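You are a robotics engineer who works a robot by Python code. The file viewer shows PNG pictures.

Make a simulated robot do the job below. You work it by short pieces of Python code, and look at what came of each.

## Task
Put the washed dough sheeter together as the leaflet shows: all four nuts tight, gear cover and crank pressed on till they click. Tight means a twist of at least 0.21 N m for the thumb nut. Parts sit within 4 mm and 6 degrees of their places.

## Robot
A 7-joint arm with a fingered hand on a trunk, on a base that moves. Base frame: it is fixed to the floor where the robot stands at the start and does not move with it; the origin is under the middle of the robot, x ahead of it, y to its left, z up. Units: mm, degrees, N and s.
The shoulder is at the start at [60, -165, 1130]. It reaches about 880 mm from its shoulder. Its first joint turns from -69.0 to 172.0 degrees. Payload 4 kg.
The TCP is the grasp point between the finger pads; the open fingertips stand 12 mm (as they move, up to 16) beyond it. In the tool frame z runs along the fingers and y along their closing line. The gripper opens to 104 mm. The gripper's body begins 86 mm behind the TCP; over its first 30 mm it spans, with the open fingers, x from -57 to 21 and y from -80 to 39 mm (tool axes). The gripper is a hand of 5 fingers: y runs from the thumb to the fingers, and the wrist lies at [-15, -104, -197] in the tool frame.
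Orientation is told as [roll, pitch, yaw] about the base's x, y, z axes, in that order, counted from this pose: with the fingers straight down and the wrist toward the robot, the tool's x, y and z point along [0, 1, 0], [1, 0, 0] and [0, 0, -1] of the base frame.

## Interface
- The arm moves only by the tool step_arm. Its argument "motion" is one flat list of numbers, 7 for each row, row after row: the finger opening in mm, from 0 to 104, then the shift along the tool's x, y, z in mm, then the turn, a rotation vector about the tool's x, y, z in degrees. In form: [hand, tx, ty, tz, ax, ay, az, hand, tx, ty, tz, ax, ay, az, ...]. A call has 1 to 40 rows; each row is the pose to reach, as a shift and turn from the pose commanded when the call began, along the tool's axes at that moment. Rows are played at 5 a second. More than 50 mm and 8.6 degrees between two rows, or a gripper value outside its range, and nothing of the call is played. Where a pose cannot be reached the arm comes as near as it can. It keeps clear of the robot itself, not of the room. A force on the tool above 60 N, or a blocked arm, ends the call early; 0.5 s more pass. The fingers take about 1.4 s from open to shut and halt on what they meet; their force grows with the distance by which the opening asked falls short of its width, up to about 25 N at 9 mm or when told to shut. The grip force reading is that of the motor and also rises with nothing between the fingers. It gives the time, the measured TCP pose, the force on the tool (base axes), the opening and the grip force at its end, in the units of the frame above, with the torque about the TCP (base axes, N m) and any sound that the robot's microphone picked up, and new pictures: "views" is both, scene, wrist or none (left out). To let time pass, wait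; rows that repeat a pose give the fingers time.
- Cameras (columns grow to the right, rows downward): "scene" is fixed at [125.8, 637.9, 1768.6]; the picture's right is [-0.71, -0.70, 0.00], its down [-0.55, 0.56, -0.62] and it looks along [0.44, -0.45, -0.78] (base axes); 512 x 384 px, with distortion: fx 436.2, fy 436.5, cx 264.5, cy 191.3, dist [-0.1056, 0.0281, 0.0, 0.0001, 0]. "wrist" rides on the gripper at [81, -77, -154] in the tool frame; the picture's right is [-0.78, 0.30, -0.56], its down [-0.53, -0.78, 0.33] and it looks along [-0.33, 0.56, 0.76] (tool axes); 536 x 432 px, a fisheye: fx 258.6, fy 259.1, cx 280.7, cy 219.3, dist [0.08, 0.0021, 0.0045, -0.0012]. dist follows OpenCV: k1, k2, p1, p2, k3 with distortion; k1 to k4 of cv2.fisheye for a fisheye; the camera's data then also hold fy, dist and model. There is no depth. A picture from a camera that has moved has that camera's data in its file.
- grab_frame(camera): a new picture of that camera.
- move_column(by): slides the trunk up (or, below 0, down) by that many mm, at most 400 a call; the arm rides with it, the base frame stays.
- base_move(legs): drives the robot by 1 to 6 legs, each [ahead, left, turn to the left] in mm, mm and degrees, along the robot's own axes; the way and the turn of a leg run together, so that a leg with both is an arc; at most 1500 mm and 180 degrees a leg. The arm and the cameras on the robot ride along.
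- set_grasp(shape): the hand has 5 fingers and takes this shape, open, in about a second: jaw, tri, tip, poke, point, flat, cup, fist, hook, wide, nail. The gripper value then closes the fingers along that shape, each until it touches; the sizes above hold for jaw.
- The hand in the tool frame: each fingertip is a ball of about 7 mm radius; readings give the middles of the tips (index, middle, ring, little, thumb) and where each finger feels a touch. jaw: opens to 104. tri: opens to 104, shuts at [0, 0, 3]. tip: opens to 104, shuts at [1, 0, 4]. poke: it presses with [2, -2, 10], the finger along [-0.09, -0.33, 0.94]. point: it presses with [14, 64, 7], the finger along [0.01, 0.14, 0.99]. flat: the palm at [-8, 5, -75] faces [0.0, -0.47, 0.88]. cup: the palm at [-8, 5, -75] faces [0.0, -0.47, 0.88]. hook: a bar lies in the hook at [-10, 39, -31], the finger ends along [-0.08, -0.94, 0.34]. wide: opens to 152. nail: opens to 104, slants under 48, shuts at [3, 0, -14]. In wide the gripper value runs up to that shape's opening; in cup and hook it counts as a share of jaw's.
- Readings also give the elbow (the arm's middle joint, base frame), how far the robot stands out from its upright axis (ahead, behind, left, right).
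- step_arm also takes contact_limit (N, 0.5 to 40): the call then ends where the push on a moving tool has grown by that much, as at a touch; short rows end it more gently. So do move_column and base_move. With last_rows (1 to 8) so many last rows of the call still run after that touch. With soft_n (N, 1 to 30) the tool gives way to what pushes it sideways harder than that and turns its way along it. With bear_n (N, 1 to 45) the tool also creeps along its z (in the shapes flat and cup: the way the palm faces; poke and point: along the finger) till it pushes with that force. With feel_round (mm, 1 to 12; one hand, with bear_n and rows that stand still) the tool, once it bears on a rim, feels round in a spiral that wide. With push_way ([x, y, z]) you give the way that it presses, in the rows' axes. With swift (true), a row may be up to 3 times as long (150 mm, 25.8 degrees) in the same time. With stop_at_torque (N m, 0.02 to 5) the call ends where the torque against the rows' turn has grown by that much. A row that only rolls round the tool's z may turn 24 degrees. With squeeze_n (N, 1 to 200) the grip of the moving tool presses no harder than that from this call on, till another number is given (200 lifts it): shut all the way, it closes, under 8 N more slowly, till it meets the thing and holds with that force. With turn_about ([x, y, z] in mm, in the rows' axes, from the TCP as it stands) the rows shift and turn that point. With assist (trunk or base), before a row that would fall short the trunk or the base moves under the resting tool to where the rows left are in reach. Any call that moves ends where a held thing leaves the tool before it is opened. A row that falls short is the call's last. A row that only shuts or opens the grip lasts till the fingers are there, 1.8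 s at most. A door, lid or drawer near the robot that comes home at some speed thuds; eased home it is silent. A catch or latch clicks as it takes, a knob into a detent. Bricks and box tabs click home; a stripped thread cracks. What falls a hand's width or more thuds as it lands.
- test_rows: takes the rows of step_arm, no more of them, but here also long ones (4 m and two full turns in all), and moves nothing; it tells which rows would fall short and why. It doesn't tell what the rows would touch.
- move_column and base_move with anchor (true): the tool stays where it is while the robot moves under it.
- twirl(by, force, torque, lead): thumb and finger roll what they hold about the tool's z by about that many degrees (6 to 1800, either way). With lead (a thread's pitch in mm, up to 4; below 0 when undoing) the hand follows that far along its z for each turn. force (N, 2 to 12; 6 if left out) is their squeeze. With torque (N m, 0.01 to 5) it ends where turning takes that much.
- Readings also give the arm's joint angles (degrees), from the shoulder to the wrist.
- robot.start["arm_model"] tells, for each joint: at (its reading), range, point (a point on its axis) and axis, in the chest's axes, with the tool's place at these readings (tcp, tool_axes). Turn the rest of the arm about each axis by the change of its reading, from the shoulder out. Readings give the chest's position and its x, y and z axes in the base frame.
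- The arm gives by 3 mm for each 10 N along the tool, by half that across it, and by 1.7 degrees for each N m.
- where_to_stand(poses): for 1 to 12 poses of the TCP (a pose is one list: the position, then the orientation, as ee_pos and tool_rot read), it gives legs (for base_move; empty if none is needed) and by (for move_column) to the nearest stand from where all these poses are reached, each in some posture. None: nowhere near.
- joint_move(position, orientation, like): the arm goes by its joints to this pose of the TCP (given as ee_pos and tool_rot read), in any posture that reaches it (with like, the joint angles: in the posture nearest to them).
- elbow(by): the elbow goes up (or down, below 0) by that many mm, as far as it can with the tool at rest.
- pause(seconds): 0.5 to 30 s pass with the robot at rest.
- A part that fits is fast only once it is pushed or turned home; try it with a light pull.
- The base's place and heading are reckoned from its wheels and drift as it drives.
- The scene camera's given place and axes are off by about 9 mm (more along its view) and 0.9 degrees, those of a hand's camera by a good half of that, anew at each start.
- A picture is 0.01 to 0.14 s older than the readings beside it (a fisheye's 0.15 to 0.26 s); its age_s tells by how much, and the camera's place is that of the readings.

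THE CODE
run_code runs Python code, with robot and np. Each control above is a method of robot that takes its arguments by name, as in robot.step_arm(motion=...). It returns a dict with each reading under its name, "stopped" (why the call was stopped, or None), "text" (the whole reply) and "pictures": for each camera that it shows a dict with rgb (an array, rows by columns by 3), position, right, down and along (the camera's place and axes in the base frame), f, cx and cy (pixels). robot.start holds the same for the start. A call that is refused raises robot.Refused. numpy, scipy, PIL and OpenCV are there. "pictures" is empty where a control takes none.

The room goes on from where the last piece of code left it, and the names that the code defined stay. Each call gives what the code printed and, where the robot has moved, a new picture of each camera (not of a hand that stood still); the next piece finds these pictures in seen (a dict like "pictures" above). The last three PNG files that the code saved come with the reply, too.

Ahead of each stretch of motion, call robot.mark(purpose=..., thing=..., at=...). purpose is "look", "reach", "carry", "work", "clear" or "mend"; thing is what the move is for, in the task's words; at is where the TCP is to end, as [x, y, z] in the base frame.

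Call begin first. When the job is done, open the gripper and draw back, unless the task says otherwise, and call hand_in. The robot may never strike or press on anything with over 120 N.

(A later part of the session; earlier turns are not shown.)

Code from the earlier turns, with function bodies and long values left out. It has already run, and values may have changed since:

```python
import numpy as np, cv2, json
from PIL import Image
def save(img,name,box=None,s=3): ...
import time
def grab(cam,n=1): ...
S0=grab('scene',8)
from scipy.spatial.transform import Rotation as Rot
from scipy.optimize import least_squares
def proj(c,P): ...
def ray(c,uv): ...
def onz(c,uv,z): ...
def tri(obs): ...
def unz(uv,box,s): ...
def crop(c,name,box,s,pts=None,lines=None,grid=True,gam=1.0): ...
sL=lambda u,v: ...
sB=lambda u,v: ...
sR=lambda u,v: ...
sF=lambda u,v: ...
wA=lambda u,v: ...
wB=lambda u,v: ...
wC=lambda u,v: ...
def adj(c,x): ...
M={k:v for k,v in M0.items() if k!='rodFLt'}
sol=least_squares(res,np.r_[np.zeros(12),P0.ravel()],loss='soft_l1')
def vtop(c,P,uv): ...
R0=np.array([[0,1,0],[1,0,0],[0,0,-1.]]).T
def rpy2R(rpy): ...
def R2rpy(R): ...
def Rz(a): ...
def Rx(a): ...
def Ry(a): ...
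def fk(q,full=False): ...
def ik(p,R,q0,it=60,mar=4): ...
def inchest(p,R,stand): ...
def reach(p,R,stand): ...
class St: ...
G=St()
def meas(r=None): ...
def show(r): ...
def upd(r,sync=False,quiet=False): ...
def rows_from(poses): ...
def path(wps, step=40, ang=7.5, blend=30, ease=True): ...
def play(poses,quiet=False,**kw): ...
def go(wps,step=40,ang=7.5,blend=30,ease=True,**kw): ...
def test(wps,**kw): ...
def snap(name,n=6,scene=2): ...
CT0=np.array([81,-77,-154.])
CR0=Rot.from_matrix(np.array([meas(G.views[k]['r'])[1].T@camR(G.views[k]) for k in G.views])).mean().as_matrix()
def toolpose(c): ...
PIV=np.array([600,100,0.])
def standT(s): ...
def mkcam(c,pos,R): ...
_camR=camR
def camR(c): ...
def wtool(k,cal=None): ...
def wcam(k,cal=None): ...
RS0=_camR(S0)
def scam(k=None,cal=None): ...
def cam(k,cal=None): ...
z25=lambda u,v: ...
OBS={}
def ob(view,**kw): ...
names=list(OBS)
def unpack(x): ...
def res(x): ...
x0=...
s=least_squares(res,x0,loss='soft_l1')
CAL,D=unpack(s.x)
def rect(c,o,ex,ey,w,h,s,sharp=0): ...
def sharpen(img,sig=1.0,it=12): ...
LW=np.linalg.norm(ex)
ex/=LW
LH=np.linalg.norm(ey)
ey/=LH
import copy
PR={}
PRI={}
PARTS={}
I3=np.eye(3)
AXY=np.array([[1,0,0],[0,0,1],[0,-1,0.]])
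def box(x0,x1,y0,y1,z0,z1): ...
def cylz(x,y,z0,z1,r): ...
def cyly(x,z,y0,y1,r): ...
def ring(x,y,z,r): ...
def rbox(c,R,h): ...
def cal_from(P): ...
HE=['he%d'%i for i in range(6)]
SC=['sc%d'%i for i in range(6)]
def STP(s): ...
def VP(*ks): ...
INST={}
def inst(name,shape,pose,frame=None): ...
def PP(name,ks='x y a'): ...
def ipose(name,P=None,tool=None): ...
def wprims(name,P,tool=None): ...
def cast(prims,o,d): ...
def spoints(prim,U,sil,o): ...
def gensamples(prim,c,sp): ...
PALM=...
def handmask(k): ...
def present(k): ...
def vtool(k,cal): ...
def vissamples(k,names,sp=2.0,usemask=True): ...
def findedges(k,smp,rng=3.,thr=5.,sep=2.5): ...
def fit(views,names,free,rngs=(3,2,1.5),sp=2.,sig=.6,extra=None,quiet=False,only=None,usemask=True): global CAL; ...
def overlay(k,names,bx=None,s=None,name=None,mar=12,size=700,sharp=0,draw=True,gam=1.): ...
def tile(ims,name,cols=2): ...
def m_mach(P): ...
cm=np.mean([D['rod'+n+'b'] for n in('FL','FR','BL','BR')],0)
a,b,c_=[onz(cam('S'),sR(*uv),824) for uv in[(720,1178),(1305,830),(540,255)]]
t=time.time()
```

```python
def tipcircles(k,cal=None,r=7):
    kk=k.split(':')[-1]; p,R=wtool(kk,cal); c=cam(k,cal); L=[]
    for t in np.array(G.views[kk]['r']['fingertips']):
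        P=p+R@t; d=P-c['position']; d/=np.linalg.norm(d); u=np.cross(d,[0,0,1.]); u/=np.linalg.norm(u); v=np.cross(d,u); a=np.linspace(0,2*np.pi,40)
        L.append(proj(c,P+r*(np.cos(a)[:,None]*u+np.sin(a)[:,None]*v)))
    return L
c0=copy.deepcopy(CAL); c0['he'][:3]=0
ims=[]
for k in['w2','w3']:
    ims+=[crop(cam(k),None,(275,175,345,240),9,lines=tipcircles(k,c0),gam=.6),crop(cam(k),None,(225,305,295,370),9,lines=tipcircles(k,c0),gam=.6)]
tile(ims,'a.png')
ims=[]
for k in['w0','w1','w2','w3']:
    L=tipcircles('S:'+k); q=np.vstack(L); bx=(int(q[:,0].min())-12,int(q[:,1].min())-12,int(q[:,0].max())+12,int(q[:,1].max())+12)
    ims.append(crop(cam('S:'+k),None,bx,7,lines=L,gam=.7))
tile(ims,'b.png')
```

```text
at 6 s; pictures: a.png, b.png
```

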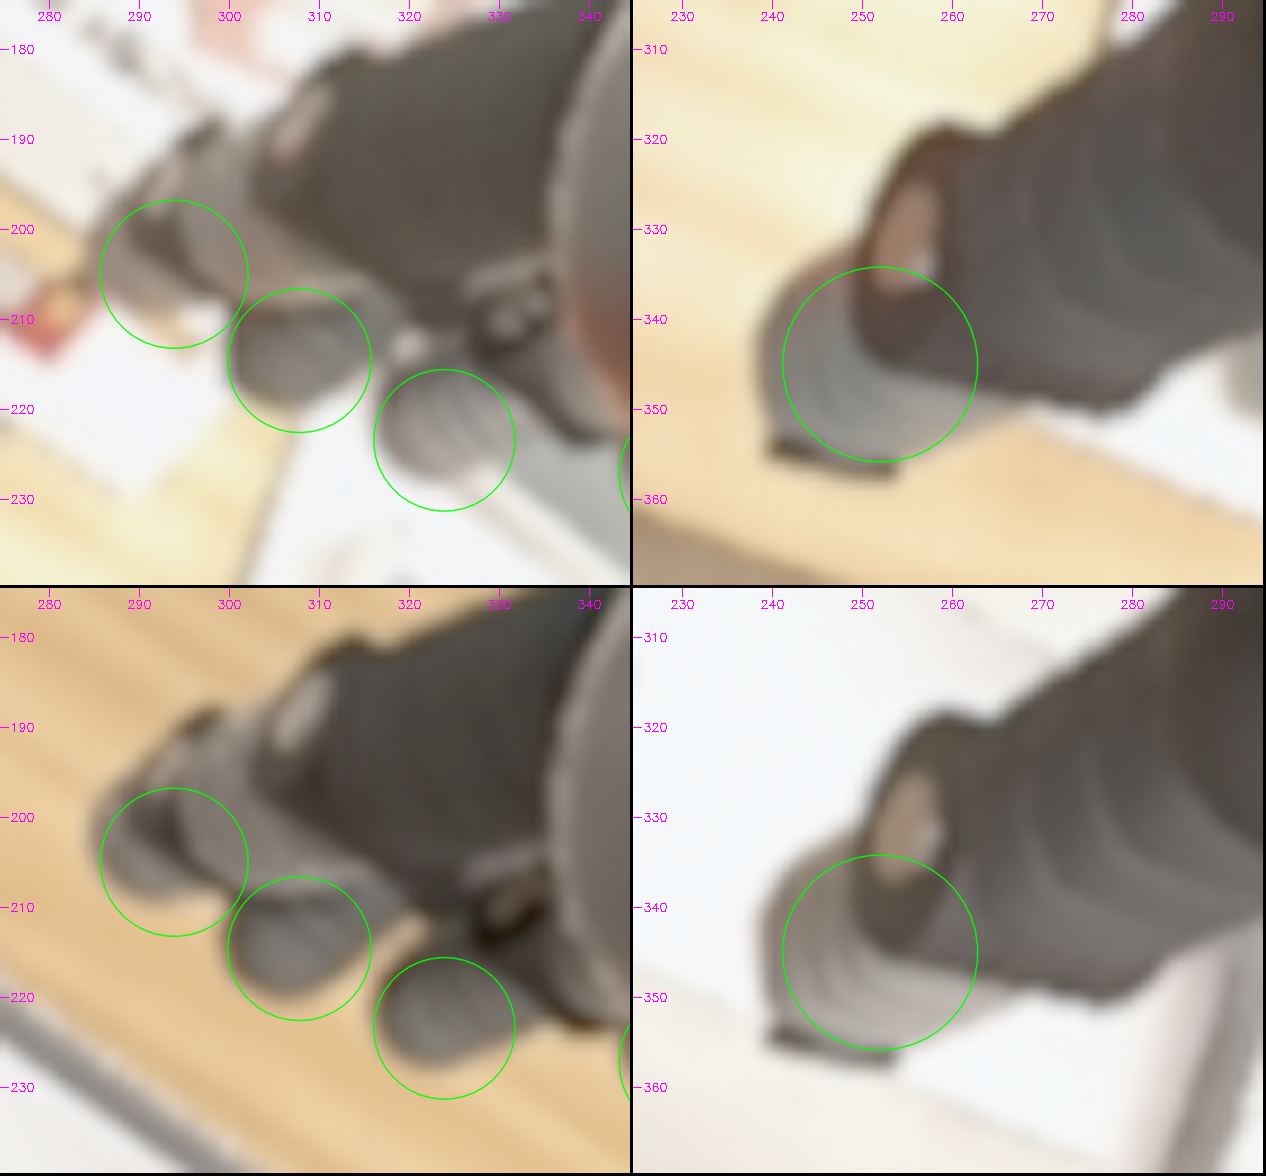

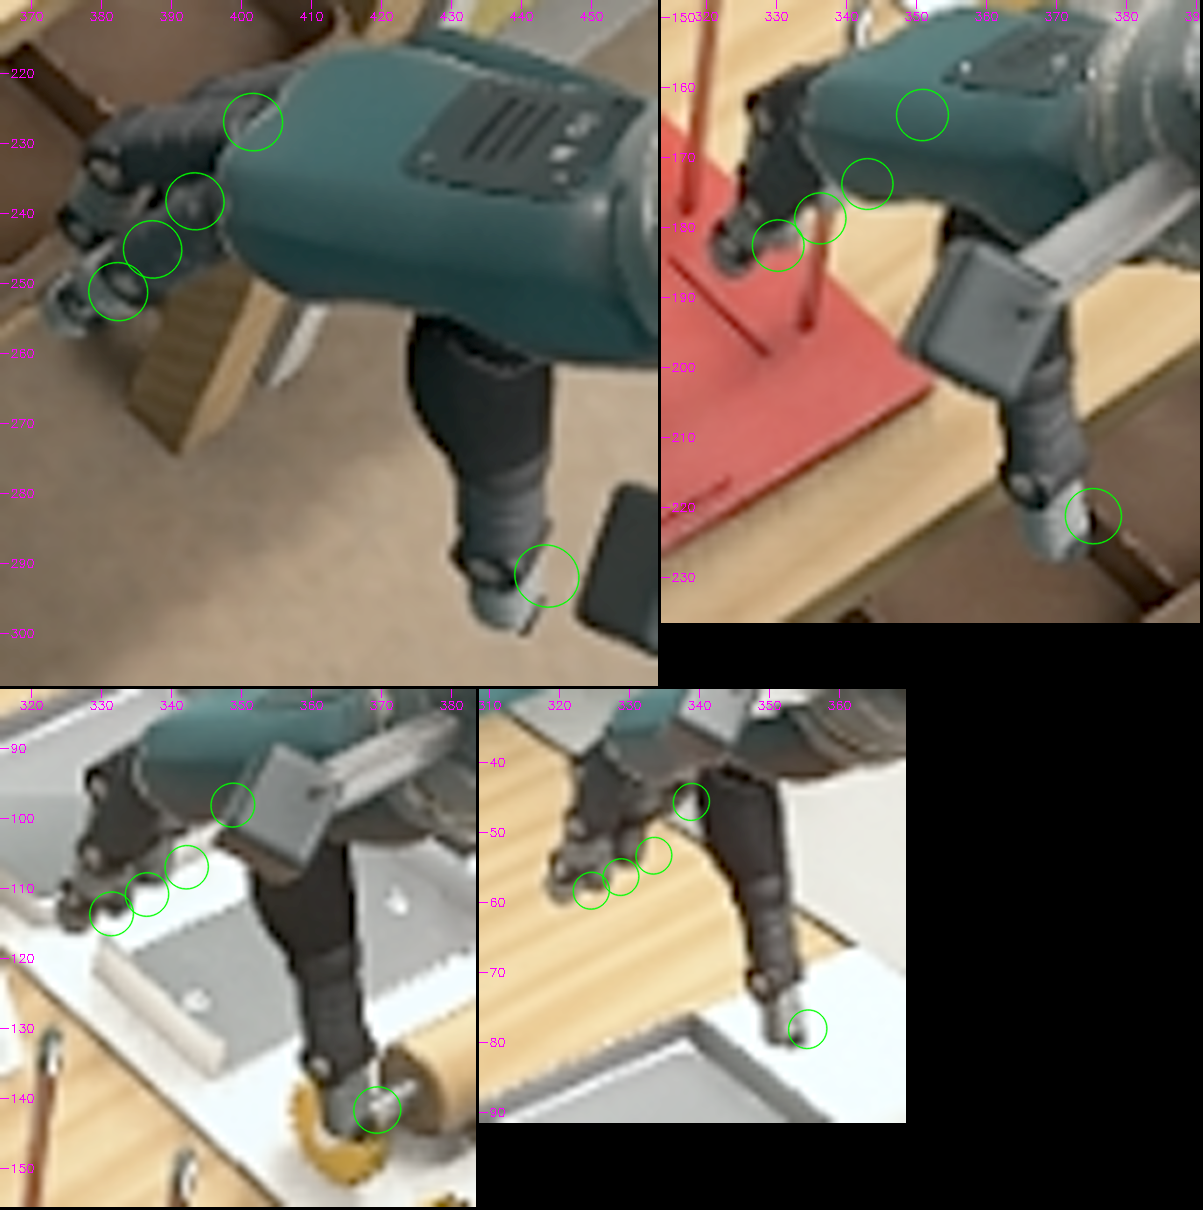

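```python
TIPOBS=[('w3',0,(292.2,202.3),1.2),('w3',1,(306.8,212.3),1.),('w3',2,(323.3,220.3),1.),('w3',4,(250,343.5),1.),
('S:w0',0,(376.5,253),1),('S:w0',4,(437.5,295),1),('S:w1',0,(323.8,183),1),('S:w1',4,(370.5,223.5),1),('S:w2',0,(326.3,113.3),.8),('S:w2',4,(365.5,142.3),.8),('S:w3',0,(320.5,57.3),.7),('S:w3',4,(352,78),.7)]
def tipres(P,cal):
    r=[]
    for k,i,uv,sg in TIPOBS:
        kk=k.split(':')[-1]; p,R=wtool(kk,cal); r.append((proj(cam(k,cal),p+R@np.array(G.views[kk]['r']['fingertips'][i]))[0]-uv)/sg)
    return np.concatenate(r)
def gextra(P,cal): return np.r_[tipres(P,cal),(P['gmat.z']-P['wmat.z'])/.3]
GEO=PP('mach','x y z a')+PP('leaf','x y z ry a')+PP('gmat','x y z a')+PP('wmat','x y z a')+'rdx rdy rr px0 px1 py0 py1 pox poy por lw lh gw gl ww wl'.split()
fit(['S','w0','w1','w2','w3'],G.scene0,HE+SC+STP(0)+VP('w0','w1','w2','w3')+GEO,sp=3,extra=gextra)
print(tipres(PR,CAL))
zm=PR['gmat.z']; S=cam('S')
PR.update(tx=55,ty=85,th=16,tw=2)
PARTS['tray']=lambda P:[box(-P['tx'],P['tx'],-P['ty'],P['ty'],0,P['tw'])]+[box(s*P['tx'],s*(P['tx']-P['tw']),-P['ty'],P['ty'],0,P['th']) for s in(-1,1)]+[box(-P['tx'],P['tx'],s*P['ty'],s*(P['ty']-P['tw']),0,P['th']) for s in(-1,1)]
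a,b,c_=[onz(S,sR(*uv),zm+16) for uv in[(355,335),(535,465),(215,620)]]; print(a,b,c_)
inst('tray','tray',[*((a+c_)/2)[:2],zm,0,0,-10])
PR.update(fx=43,fy=84,fh=18,fw=2.5,ft=3,fhr=5.5)
PARTS['feed']=lambda P:[box(-P['fx'],P['fx'],-P['fy'],P['fy'],0,P['ft'])]+[box(-P['fx'],P['fx'],s*P['fy'],s*(P['fy']-P['fw']),0,P['fh']) for s in(-1,1)]+[ring(0,s*P['poy'],P['ft'],P['fhr']) for s in(-1,1)]
a,b=[onz(S,sR(*uv),zm+2) for uv in[(390,735),(622,620)]]; print(a,b); inst('feed','feed',[*((a+b)/2)[:2],zm,0,0,-12])
PR.update(Rr=21,Rl=92,ar=5,gr=23,g0=128,g1=138,ae=-128,se=-150)
PARTS['wood']=lambda P:[cyly(0,0,-P['Rl'],P['Rl'],P['Rr']),cyly(0,0,P['ae'],P['g1'],P['ar']),cyly(0,0,P['g0'],P['g1'],P['gr'])]
PARTS['steel']=lambda P:[cyly(0,0,-P['Rl'],P['Rl'],P['Rr']),cyly(0,0,P['se'],P['g1'],P['ar']),cyly(0,0,P['g0'],P['g1'],P['gr'])]
for n,u,v in[('wood',(543,880),(1055,612)),('steel',(672,1030),(1235,718))]:
    a=onz(S,sR(*u),zm+27); b=onz(S,sR(*v),zm+27); d=(a-b)/np.linalg.norm(a-b); print(n,a,b,np.linalg.norm(a-b)); inst(n,n,[*(a-138*d),0,0,np.degrees(np.arctan2(-d[0],d[1]))])
PR.update(cvx=28,cvy=12,cvh=150,cvw=2.5)
PARTS['cover']=lambda P:[box(-P['cvx'],P['cvx'],P['cvy']-P['cvw'],P['cvy'],0,P['cvh']),box(-P['cvx'],P['cvx'],-P['cvy'],P['cvy'],P['cvh']-P['cvw'],P['cvh'])]+[box(s*P['cvx'],s*(P['cvx']-P['cvw']),-P['cvy'],P['cvy'],0,P['cvh']) for s in(-1,1)]
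a,b,c_=[onz(S,sR(*uv),zm) for uv in[(617,448),(645,480),(765,455)]]; print(a,b,c_,vtop(S,b,sR(718,165))); d=b-c_
inst('cover','cover',[*(a+c_)/2,0,0,np.degrees(np.arctan2(d[1],d[0]))])
G.scene0+=['tray','feed','wood','steel','cover']
V=['S','w2','w3']
fit(V,['tray','feed'],PP('tray')+PP('feed')+'tx ty th fx fy fh'.split())
fit(V,['wood','steel'],PP('wood','x y z a')+PP('steel','x y z a')+'Rr Rl gr g0 g1'.split())
fit(V,['cover'],PP('cover')+['cvx','cvy','cvh'])
RP=['tray','feed','wood','steel','cover']
overlay('S',RP,(300,40,460,180),8,'a.png'); overlay('w3',RP,(130,195,390,432),5,'b.png',sharp=1.)
```

```text
he0=-2.28(0.67) he1=-0.67(0.65) he2=1.05(0.97) he3=-0.05(0.08) he4=0.08(0.06) he5=0.28(0.09) sc0=-4.63(2.00) sc1=7.81(1.88) sc2=24.09(2.09) sc3=0.51(0.10) sc4=-0.57(0.10) sc5=0.44(0.09) st0_0=1.31(1.07) st0_1=-0.58(1.07) st0_2=-0.21(0.11) v_w0_0=0.01(0.55) v_w0_1=-0.00(0.55) v_w0_2=-0.40(0.48) v_w0_3=0.00(0.05) v_w0_4=0.08(0.05) v_w0_5=0.01(0.07) v_w1_0=0.32(0.47) v_w1_1=1.09(0.48) v_w1_2=-0.31(0.43) v_w1_3=0.10(0.05) v_w1_4=0.06(0.05) v_w1_5=0.00(0.05) v_w2_0=0.19(0.37) v_w2_1=-0.24(0.38) v_w2_2=0.13(0.38) v_w2_3=0.03(0.05) v_w2_4=0.07(0.05) v_w2_5=0.01(0.05) v_w3_0=-0.15(0.49) v_w3_1=-0.40(0.49) v_w3_2=0.75(0.43) v_w3_3=0.02(0.06) v_w3_4=0.06(0.06) v_w3_5=0.08(0.05) mach.x=579.38(0.70) mach.y=91.48(0.79) mach.z=830.87(1.19) mach.a=-10.88(0.11) leaf.x=741.90(0.87) leaf.y=42.65(0.85) leaf.z=823.86(1.30) leaf.ry=29.11(0.20) leaf.a=-10.02(0.12) gmat.x=753.20(1.41) gmat.y=427.21(1.09) gmat.z=826.05(1.51) gmat.a=-9.42(0.11) wmat.x=635.89(1.02) wmat.y=-349.39(1.41) wmat.z=826.12(1.52) wmat.a=-12.22(0.12) rdx=36.07(0.13) rdy=110.61(0.24) rr=3.47(0.07) px0=-83.98(0.47) px1=85.88(0.37) py0=-135.54(0.40) py1=160.70(0.40) pox=70.69(0.32) poy=60.36(0.21) por=8.56(0.15) lw=210.96(0.40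) lh=301.61(0.62) gw=154.40(0.41) gl=220.46(0.68) ww=157.59(0.63) wl=220.29(0.57)
{'S': (1264, 0.18), 'w0': (783, 0.17), 'w1': (1168, 0.14), 'w2': (1462, 0.19), 'w3': (1006, 0.17)}
[ 0.16  0.17 -0.36 -0.1  -0.64  0.8   0.04 -0.5   0.53 -0.01  0.87 -1.02  1.48  0.08 -0.27 -1.61  1.07  0.51 -0.51 -0.64  0.52  1.27 -0.32 -0.03]
[ 831.02 -421.43  842.05] [ 722.5  -403.    842.05] [ 755.09 -235.22  842.05]
[ 672.72 -243.66  828.05] [ 647.59 -362.91  828.05]
wood [ 570.47 -197.08  853.05] [ 513.64 -461.01  853.05] 269.97820102988754
steel [ 493.73 -168.44  853.05] [ 430.93 -456.25  853.05] 294.5814735372141
[ 714.84 -455.28  826.05] [ 693.87 -445.81  826.05] [ 667.13 -495.87  826.05] (np.float64(153.66920069311038), array([-0.52, -0.11]))
tray.x=788.89(0.62) tray.y=-329.43(0.88) tray.a=-12.78(0.38) feed.x=659.12(0.31) feed.y=-304.16(0.85) feed.a=-12.29(0.24) tx=52.97(0.58) ty=87.16(0.77) th=14.59(0.92) fx=41.42(0.29) fy=82.27(0.84) fh=17.70(2.03)
{'S': (378, 0.32), 'w2': (115, 0.41), 'w3': (511, 0.33)}
wood.x=540.08(0.22) wood.y=-329.60(0.63) wood.z=854.14(0.66) wood.a=-12.21(0.13) steel.x=462.84(0.29) steel.y=-305.06(0.81) steel.z=852.43(0.88) steel.a=-12.36(0.20) Rr=21.91(0.15) Rl=93.63(0.51) gr=24.20(0.39) g0=129.07(0.69) g1=139.49(0.61)
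{'S': (294, 0.32), 'w2': (191, 0.25), 'w3': (289, 0.29)}
cover.x=690.36(0.77) cover.y=-474.30(1.19) cover.a=64.11(1.17) cvx=29.28(0.76) cvy=12.28(0.82) cvh=156.93(1.12)
{'S': (162, 0.1), 'w3': (123, 0.12)}
at 6 s; pictures: a.png, b.png
```

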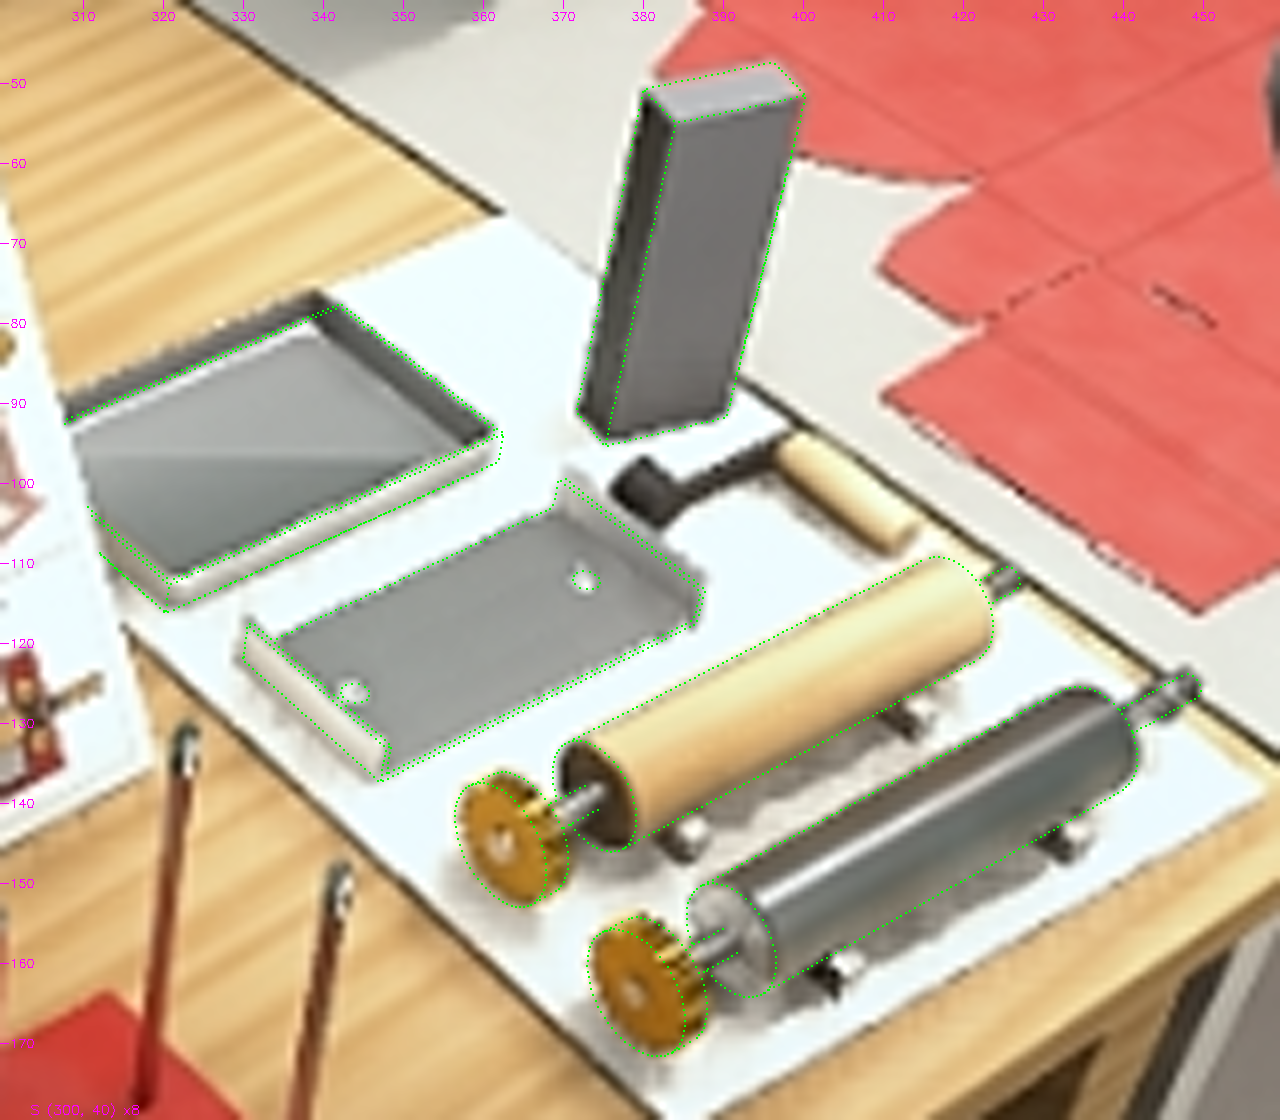

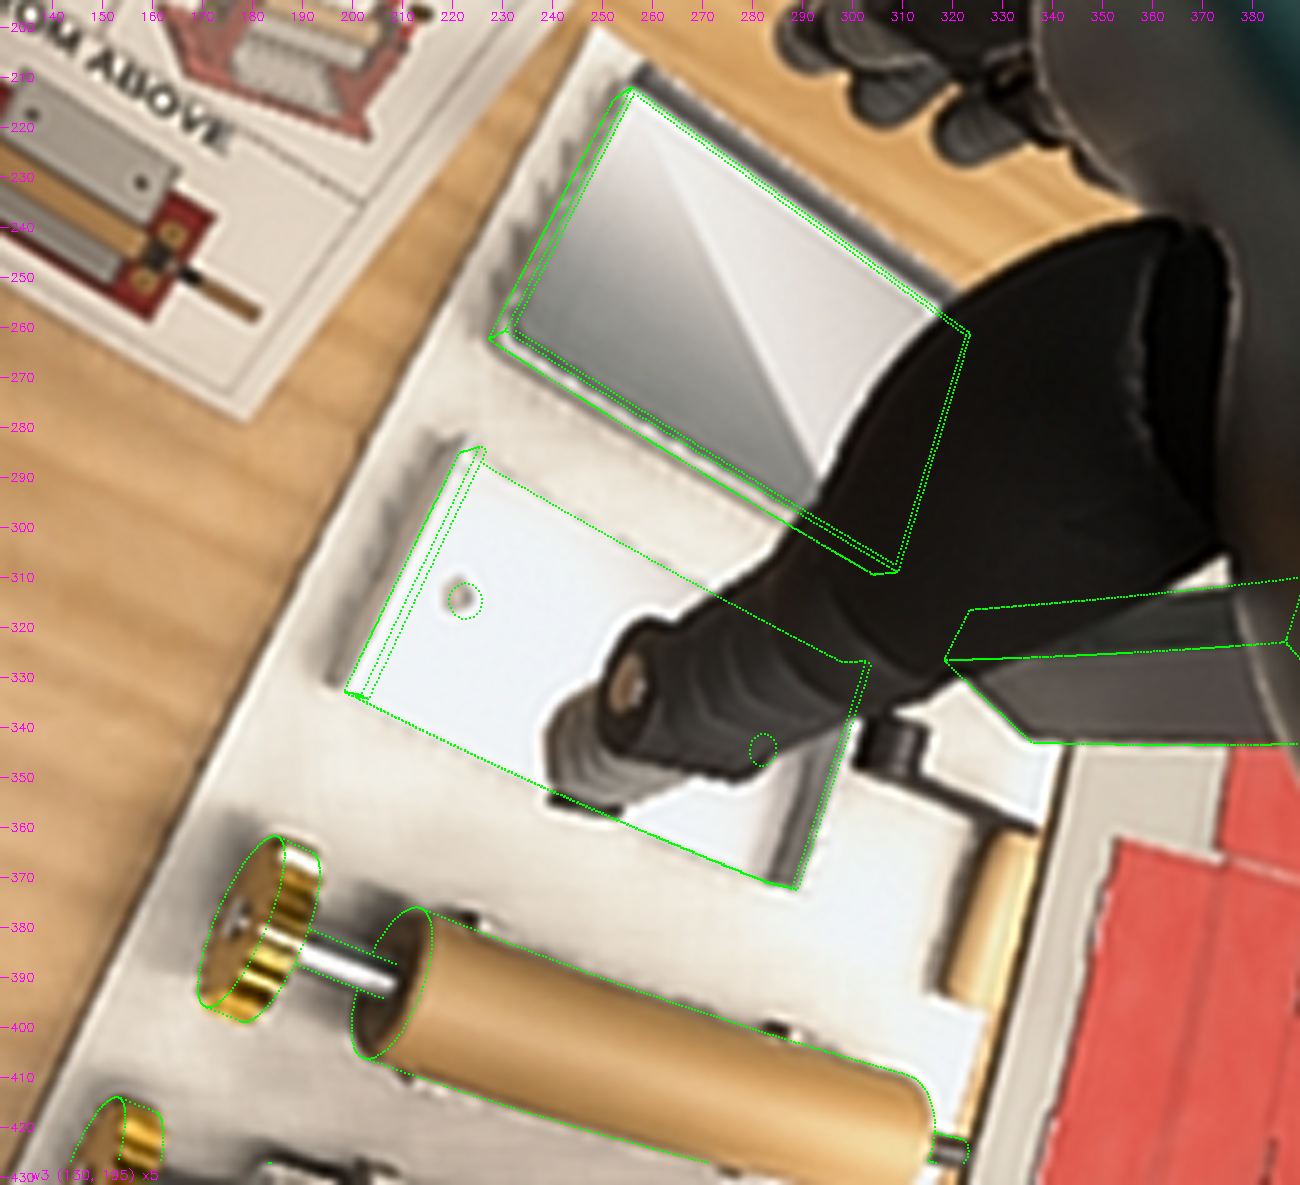

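```python
def topview(k,name_or_pose,z,x0,x1,y0,y1,s=4,sharp=0,gam=1,step=20):
    # image: up = +x of the frame, left = +y
    p,R=ipose(name_or_pose) if isinstance(name_or_pose,str) else name_or_pose
    im=rect(cam(k),p+R@[x1,y1,z],-R[:,1],-R[:,0],y1-y0,x1-x0,s,sharp)
    if gam!=1: im=(255*(im/255.)**gam).astype(np.uint8)
    for y in range(int(np.ceil(y0/step))*step,y1,step):
        X=int((y1-y)*s); cv2.line(im,(X,0),(X,8),(0,255,255),1); cv2.putText(im,str(y),(X-10,20),0,.4,(0,255,255),1)
    for x in range(int(np.ceil(x0/step))*step,x1,step):
        Y=int((x1-x)*s); cv2.line(im,(0,Y),(8,Y),(0,255,255),1); cv2.putText(im,str(x),(10,Y+4),0,.4,(0,255,255),1)
    return im
tile([topview(k,'mach',2,-95,95,-145,170,3.5,sharp=(1. if k!='S' else 0)) for k in['S','w2']],'a.png',1)
PR.update(tx=57,ty=84,th=16); PR['tray.x']+=4; PR['tray.y']+=2
fit(['S','w3'],['tray'],PP('tray')+'tx ty th'.split(),rngs=(2,1.5))
tile([overlay(k,['tray'],size=650,sharp=(1. if k!='S' else 0)) for k in ['S','w3']],'b.png')
```

```text
tray.x=795.44(0.55) tray.y=-330.73(0.86) tray.a=-12.63(0.37) tx=59.44(0.52) ty=87.08(0.75) th=14.77(0.94)
{'S': (212, 0.32), 'w3': (310, 0.38)}
at 6 s; pictures: a.png, b.png
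```

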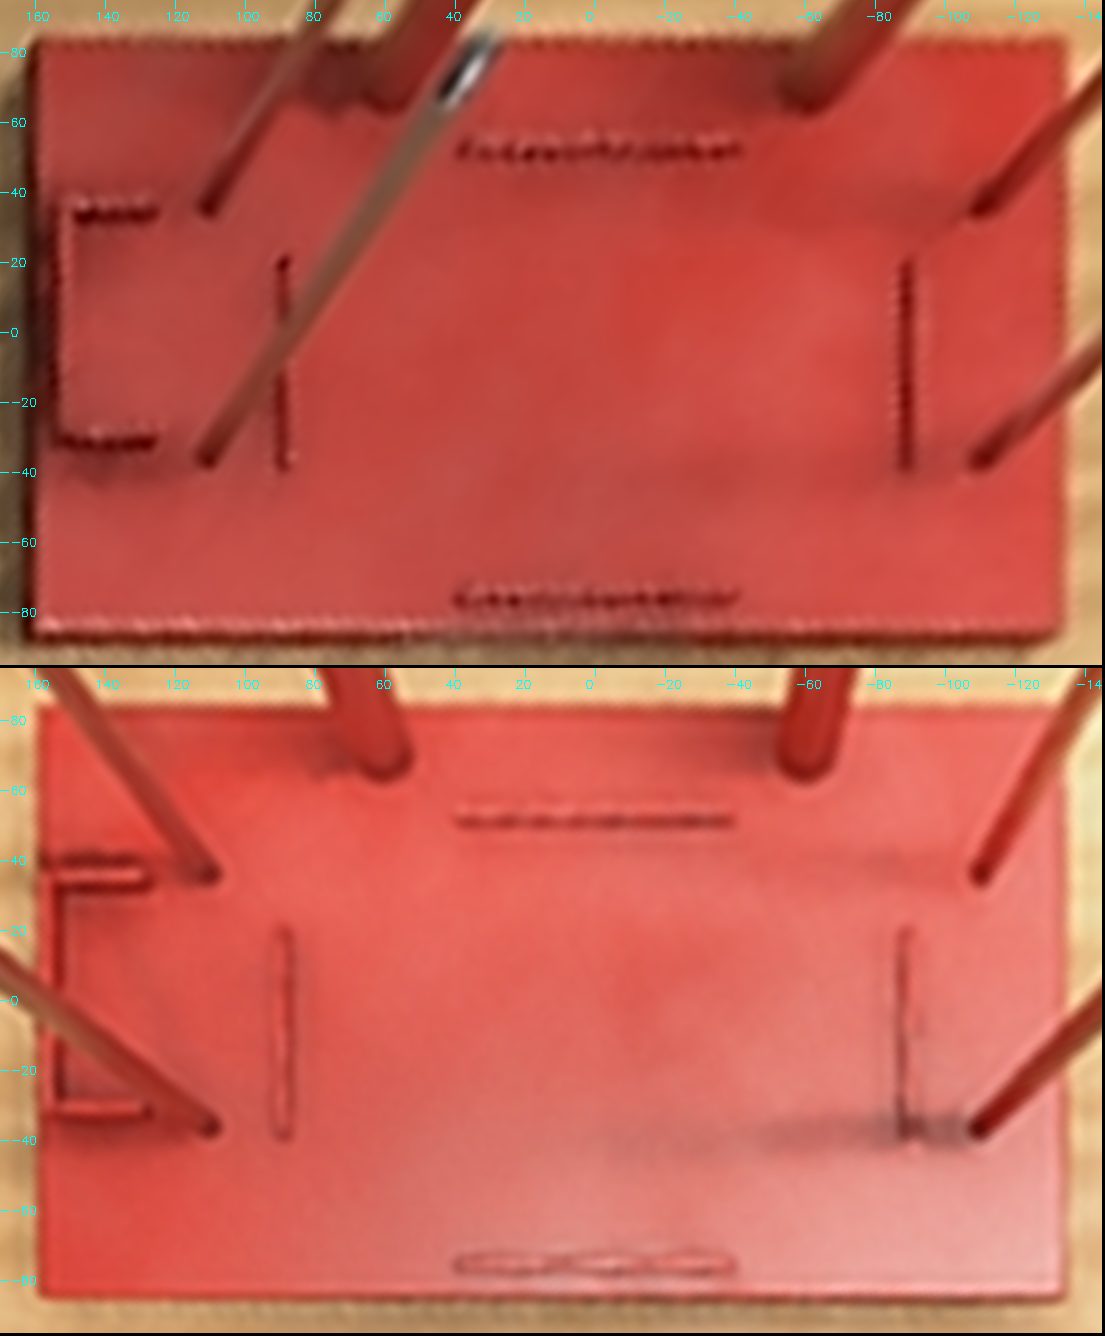

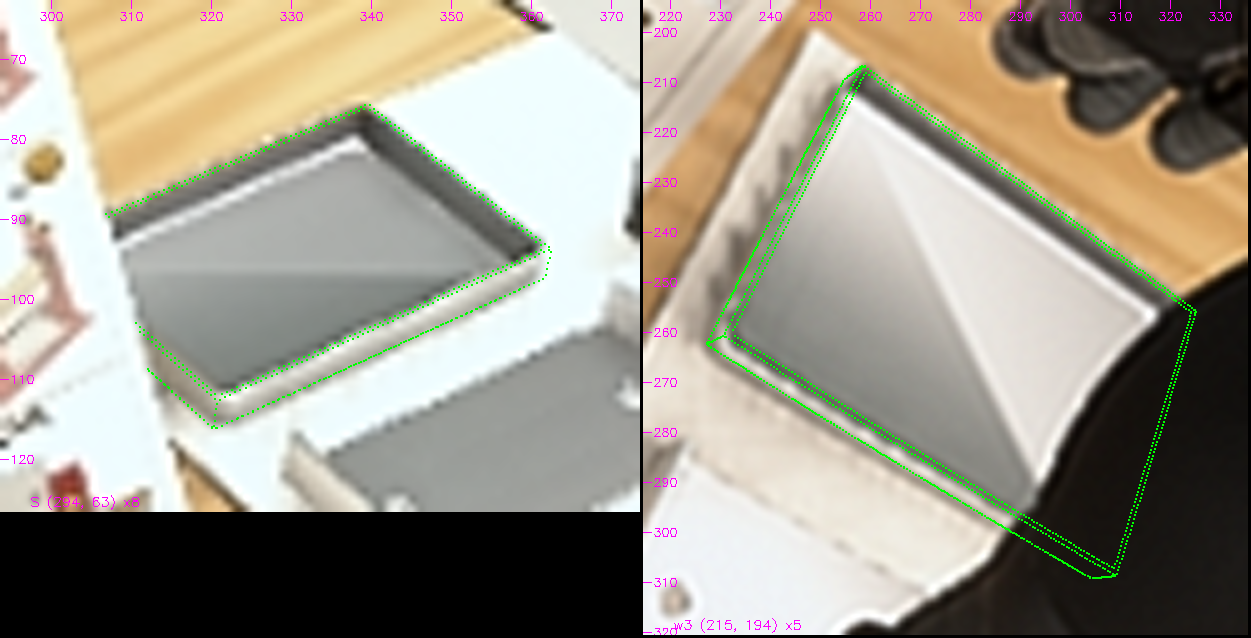

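```python
PARTS['tray']=lambda P:[box(-P['tx']+P['tw'],P['tx']-P['tw'],-P['ty']+P['tw'],P['ty']-P['tw'],0,P['tw'])]+[box(s*P['tx'],s*(P['tx']-P['tw']),-P['ty'],P['ty'],0,P['th']) for s in(-1,1)]+[box(-P['tx'],P['tx'],s*P['ty'],s*(P['ty']-P['tw']),0,P['th']) for s in(-1,1)]
G.scene=list(G.scene0)
_snap=snap
def snap(name,n=6,scene=2):
    c=_snap(name,n,scene); c['inst']=list(G.scene); VP(name); STP(G.stand)
    global CAL; CAL=cal_from(PR); return c
def w2r(p,R):
    Q,t=standT(CAL['st'][G.stand]); return Q.T@(np.array(p,float)-t),Q.T@R
def r2w(p,R):
    Q,t=standT(CAL['st'][G.stand]); return Q@p+t,Q@R
def W(p,R,g=None,*a):
    p,R=w2r(p,R); return (p,R,g,*a)
def cur(): return r2w(G.p,G.R)
def on(name,xyz,yaw=0,Rl=None):
    p,R=ipose(name); return p+R@np.array(xyz,float),R@(Rz(yaw) if Rl is None else Rl)@R0
def sdist(prims,P):
    d=np.full(len(P),1e9)
    for t,c,R,h in prims:
        if t=='o': continue
        q=np.abs((P-c)@R)
        e=q-h if t=='b' else np.c_[np.hypot(q[:,0],q[:,1])-h[0],q[:,2]-h[2]]
        d=np.minimum(d,np.linalg.norm(np.maximum(e,0),axis=1)+np.minimum(e.max(1),0))
    return d
def seg(a,b,r0,r1,n=6): return [(*(np.array(a)+(np.array(b,float)-a)*t),r0+(r1-r0)*t) for t in np.linspace(0,1,n)]
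def handsph(tips=None):
    tips=np.array(G.last['fingertips'] if tips is None else tips,float); o={}
    o['fing']=sum([seg(t,(t[0],max(t[1]+6,t[1]*.55+28),t[2]*.5-38),7,9)+seg((t[0],max(t[1]+6,t[1]*.55+28),t[2]*.5-38),(t[0]*1.1+4,24,-88),9,11) for t in tips[:4]],[])
    t=tips[4]; m=(t[0],t[1]*.75-18,-42); o['thumb']=seg(t,m,7.5,10)+seg(m,(0,-35,-105),10,18)
    o['palm']=sum([seg((x,20,-98),(x*.8-3,-65,-160),18,24,8) for x in(4,-11,-26,-40)],[])+seg((-15,-75,-175),(-15,-104,-197),44,56,3)
    o['cam']=[(84,-82,-161,25)]+seg((70,-88,-172),(20,-90,-185),10,10)
    return {k:np.array(v) for k,v in o.items()}
def clear(wps,held=None,skip=(),tips=None,lim=25,step=10):
    ps=path(wps,step=step,ang=3,ease=False); hs=handsph(tips); best={}
    if held:
        pts=[]
        for pr in wprims(held,PR,(np.zeros(3),np.eye(3))):
            if pr[0]=='o': continue
            U,V,Sg=gensamples(pr,dict(position=pr[1]+[0,0,100],f=20.),1); pts.append(spoints(pr,U[Sg==0],None,None))
        pts=np.vstack(pts); hs['held']=np.c_[pts,np.zeros(len(pts))]
    for n in G.scene:
        if n in skip or n==held: continue
        w=wprims(n,PR)
        for k,s in hs.items():
            P=np.vstack([r2w(p,R)[0]+s[:,:3]@r2w(p,R)[1].T for p,R,g in ps]); d=(sdist(w,P).reshape(len(ps),-1)-s[:,3]).min(1)
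            if d.min()<lim: best[n+'/'+k]=(round(float(d.min()),1),f'{d.argmin()+1}/{len(ps)}')
    print('clearance',best)
robot.mark(purpose='reach',thing='drip tray',at=[798,-319,836])
r=robot.set_grasp(shape='wide'); upd(r); print(r['fingertips']); G.grip=152.
wp=[W(*on('tray',(0,12,75)),136)]
clear(wp); go(wp); print(G.last['fingertips']); snap('w4')
fit(['S','w3','w4'],['tray','feed','wmat','wood','cover','leaf'],PP('tray')+PP('feed')+'tx ty th fx fy fh'.split()+VP('w4'),rngs=(2.5,2,1.5))
overlay('w4',RP,(60,130,400,432),4,'a.png',sharp=1.)
```

```text
time_s:7.4 | ee_pos:[691.2, -190.2, 1065.7] | tool_rot:[0.0, 0.2, -10.0] | ft_force:[0.2, 0.6, -0.7] | torque:[0.01, 0.0, 0.02] | finger_gap:149.9 | grip_force:0.1 | joint angles:[119.9, 38.4, -106.2, 101.9, -100.1, 71.2, -114.2]   
[[5.7, 81.4, -13.6], [-10.9, 81.1, -11.2], [-28.3, 79.2, -13.7], [-45.2, 74.6, -33.2], [1.7, -83.0, -13.6]]
clearance {}
time_s:9.3 | ee_pos:[797.7, -320.7, 900.7] | tool_rot:[-0.1, 0.0, -12.4] | ft_force:[-0.3, -0.3, -0.4] | torque:[0.0, -0.03, 0.02] | finger_gap:137.8 | grip_force:0.1 | joint angles:[100.0, 37.4, -112.4, 74.5, -106.3, 49.1, -130.0]   {"joints allow a turn about the tool's z of": [90.0, -20.0]}
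[[5.7, 71.5, -5.7], [-11.8, 74.4, -6.9], [-26.9, 75.7, -9.6], [-42.6, 71.2, -29.6], [-0.3, -72.6, -5.2]]
tray.x=795.54(0.26) tray.y=-328.92(0.54) tray.a=-12.49(0.21) feed.x=658.25(0.21) feed.y=-304.00(0.71) feed.a=-12.60(0.09) tx=59.20(0.20) ty=86.73(0.54) th=15.60(0.56) fx=40.56(0.15) fy=81.37(0.73) fh=20.42(2.23) v_w4_0=0.10(0.13) v_w4_1=0.65(0.09) v_w4_2=1.34(0.21) v_w4_3=-0.14(0.05) v_w4_4=-0.00(0.05) v_w4_5=0.08(0.04)
{'S': (1403, 0.18), 'w3': (1872, 0.49), 'w4': (1436, 0.22)}
at 9 s; pictures: scene, wrist, a.png
```

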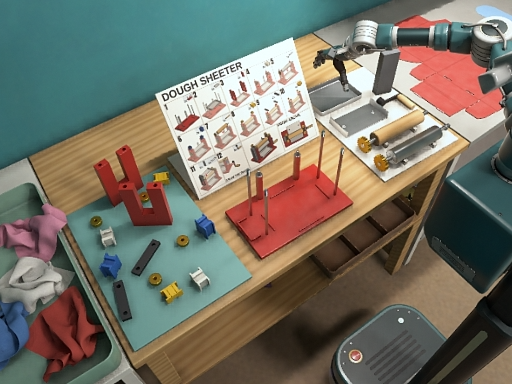

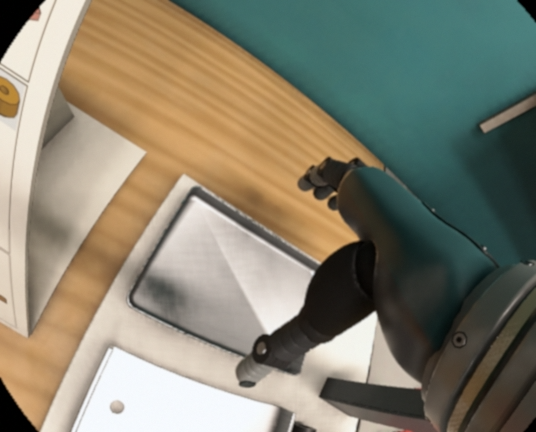

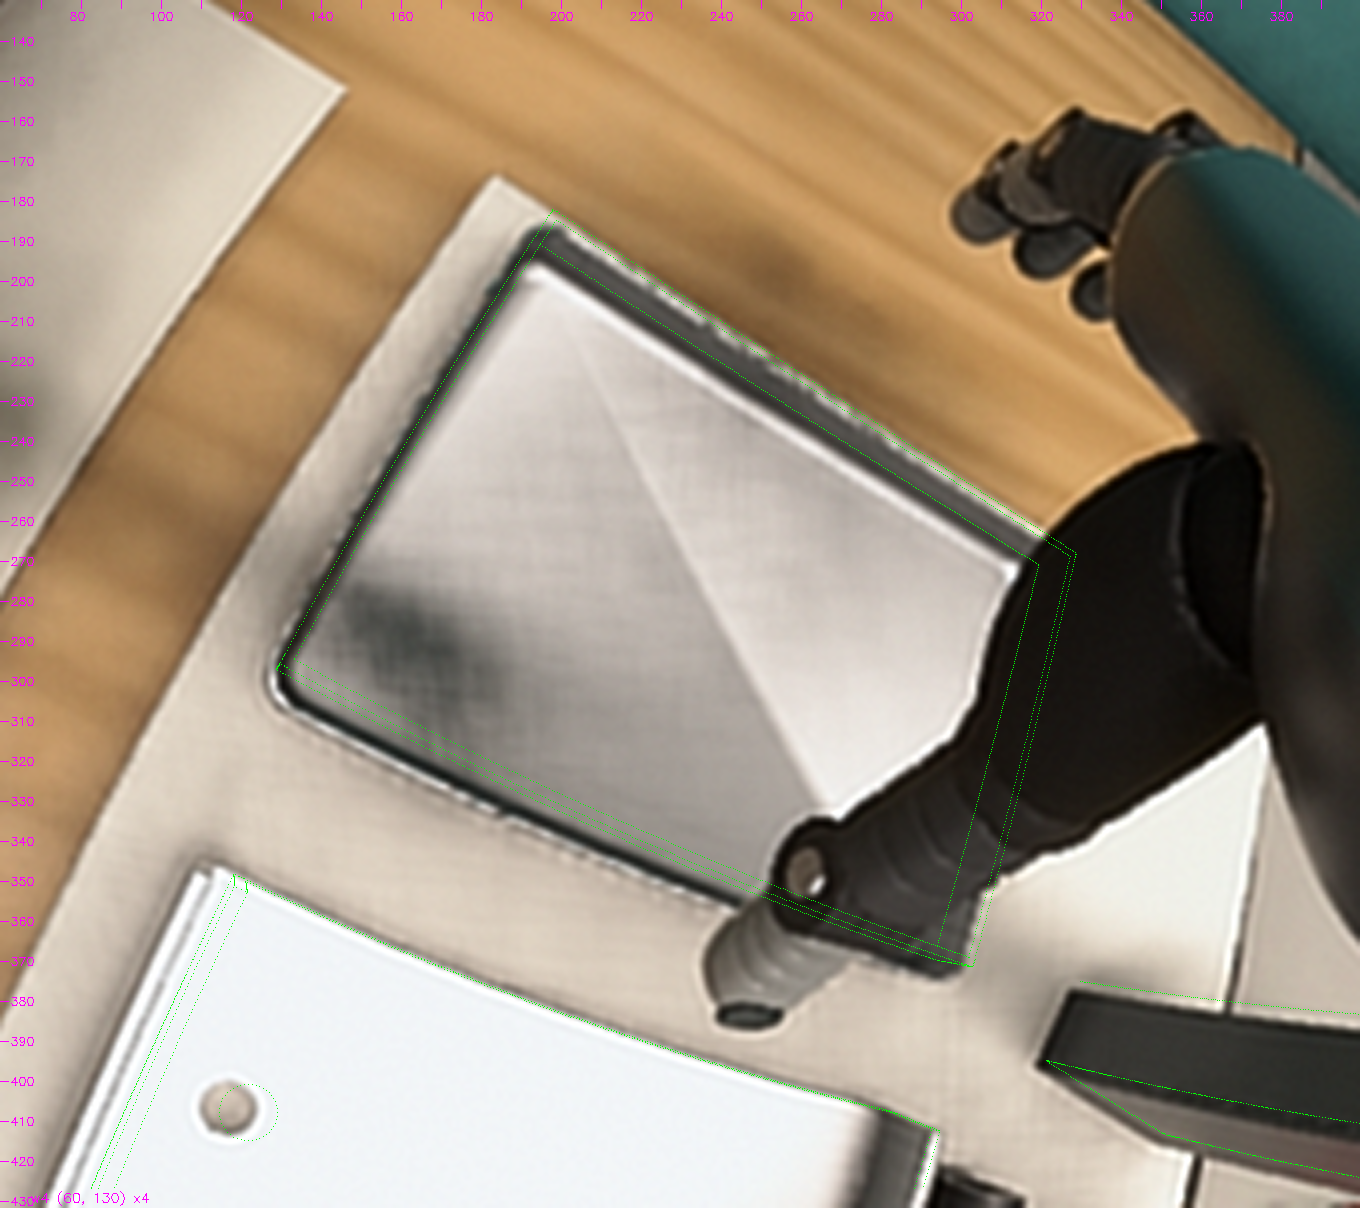

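```python
z4=lambda u,v: unz((u,v),(60,130),4)
for i in range(6): PR['v_w4_%d'%i]=0.
CAL=cal_from(PR)
for n,o in dict(matBL=[('w3',z25(622,499)),('w4',z4(496,174))],h1=[('S',sR(390,735)),('w3',z25(553,785)),('w4',z4(228,1108))],trayBL=[('w3',z25(645,520)),('w4',z4(545,222))],trayFL=[('S',sR(215,620)),('w3',z25(576,657)),('w4',z4(266,698))],
   covA=[('S',sR(617,448)),('w4',z4(1072,990))],covB=[('S',sR(645,480)),('w4',z4(1036,1064))],leafBR=[('S',sF(1222,738)),('w2',z25(724,577)),('w3',z25(448,699)),('w4',(28,336.5))]).items():
    print(n,*tri([(cam(k),uv) for k,uv in o]))
print(G.last['chest position'],G.last['chest axes'],G.last['trunk travel left (down, up)'],G.last['robot x, y, heading'])
for k in ['w2','w3','w4']:
    c=G.views[k]; print(c['cmd'][0],c['tp'][0],R2rpy(c['cmd'][1]),R2rpy(c['tp'][1]))
overlay('w4',['wmat','leaf','wood'],(0,0,400,432),3,'a.png',sharp=1.)
```

```text
matBL [ 884.97 -243.18  825.51] [-0.42  0.94  0.2  -0.51]
h1 [ 672.43 -241.55  830.88] [-0.23 -0.31 -0.45 -0.06  0.19  0.09]
trayBL [ 862.6  -255.63  849.59] [-0.19  0.51  0.09 -0.26]
trayFL [ 749.4  -230.98  849.15] [ 0.73 -0.27 -0.15  0.6  -0.05 -0.4 ]
covA [ 711.84 -446.56  829.56] [-0.59  0.7   0.3   0.08]
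covB [ 691.42 -436.62  828.54] [-0.85  0.96  0.41  0.13]
leafBR [ 705.07 -165.96  823.62] [-0.07 -0.07  0.24 -0.1  -0.37 -0.01  0.11  0.05]
[129.4, -11.0, 1127.9] [[0.9844, -0.1757, -0.0033], [0.1757, 0.9844, 0.0027], [0.0028, -0.0032, 1.0]] [-625.0, 285.0] [123.1, -6.9, -10.0]
[ 510.   10. 1100.] [ 509.39   10.97 1100.14] [  0.   0. -10.] [ 0.06  0.17 -9.98]
[ 690. -190. 1065.] [ 690.06 -189.41 1065.29] [  0.   0. -10.] [ 0.02  0.29 -9.98]
[ 798.07 -319.02  901.05] [ 797.32 -320.25  900.53] [  0.     0.   -12.63] [ -0.12   0.01 -12.44]
at 9 s; pictures: a.png
```

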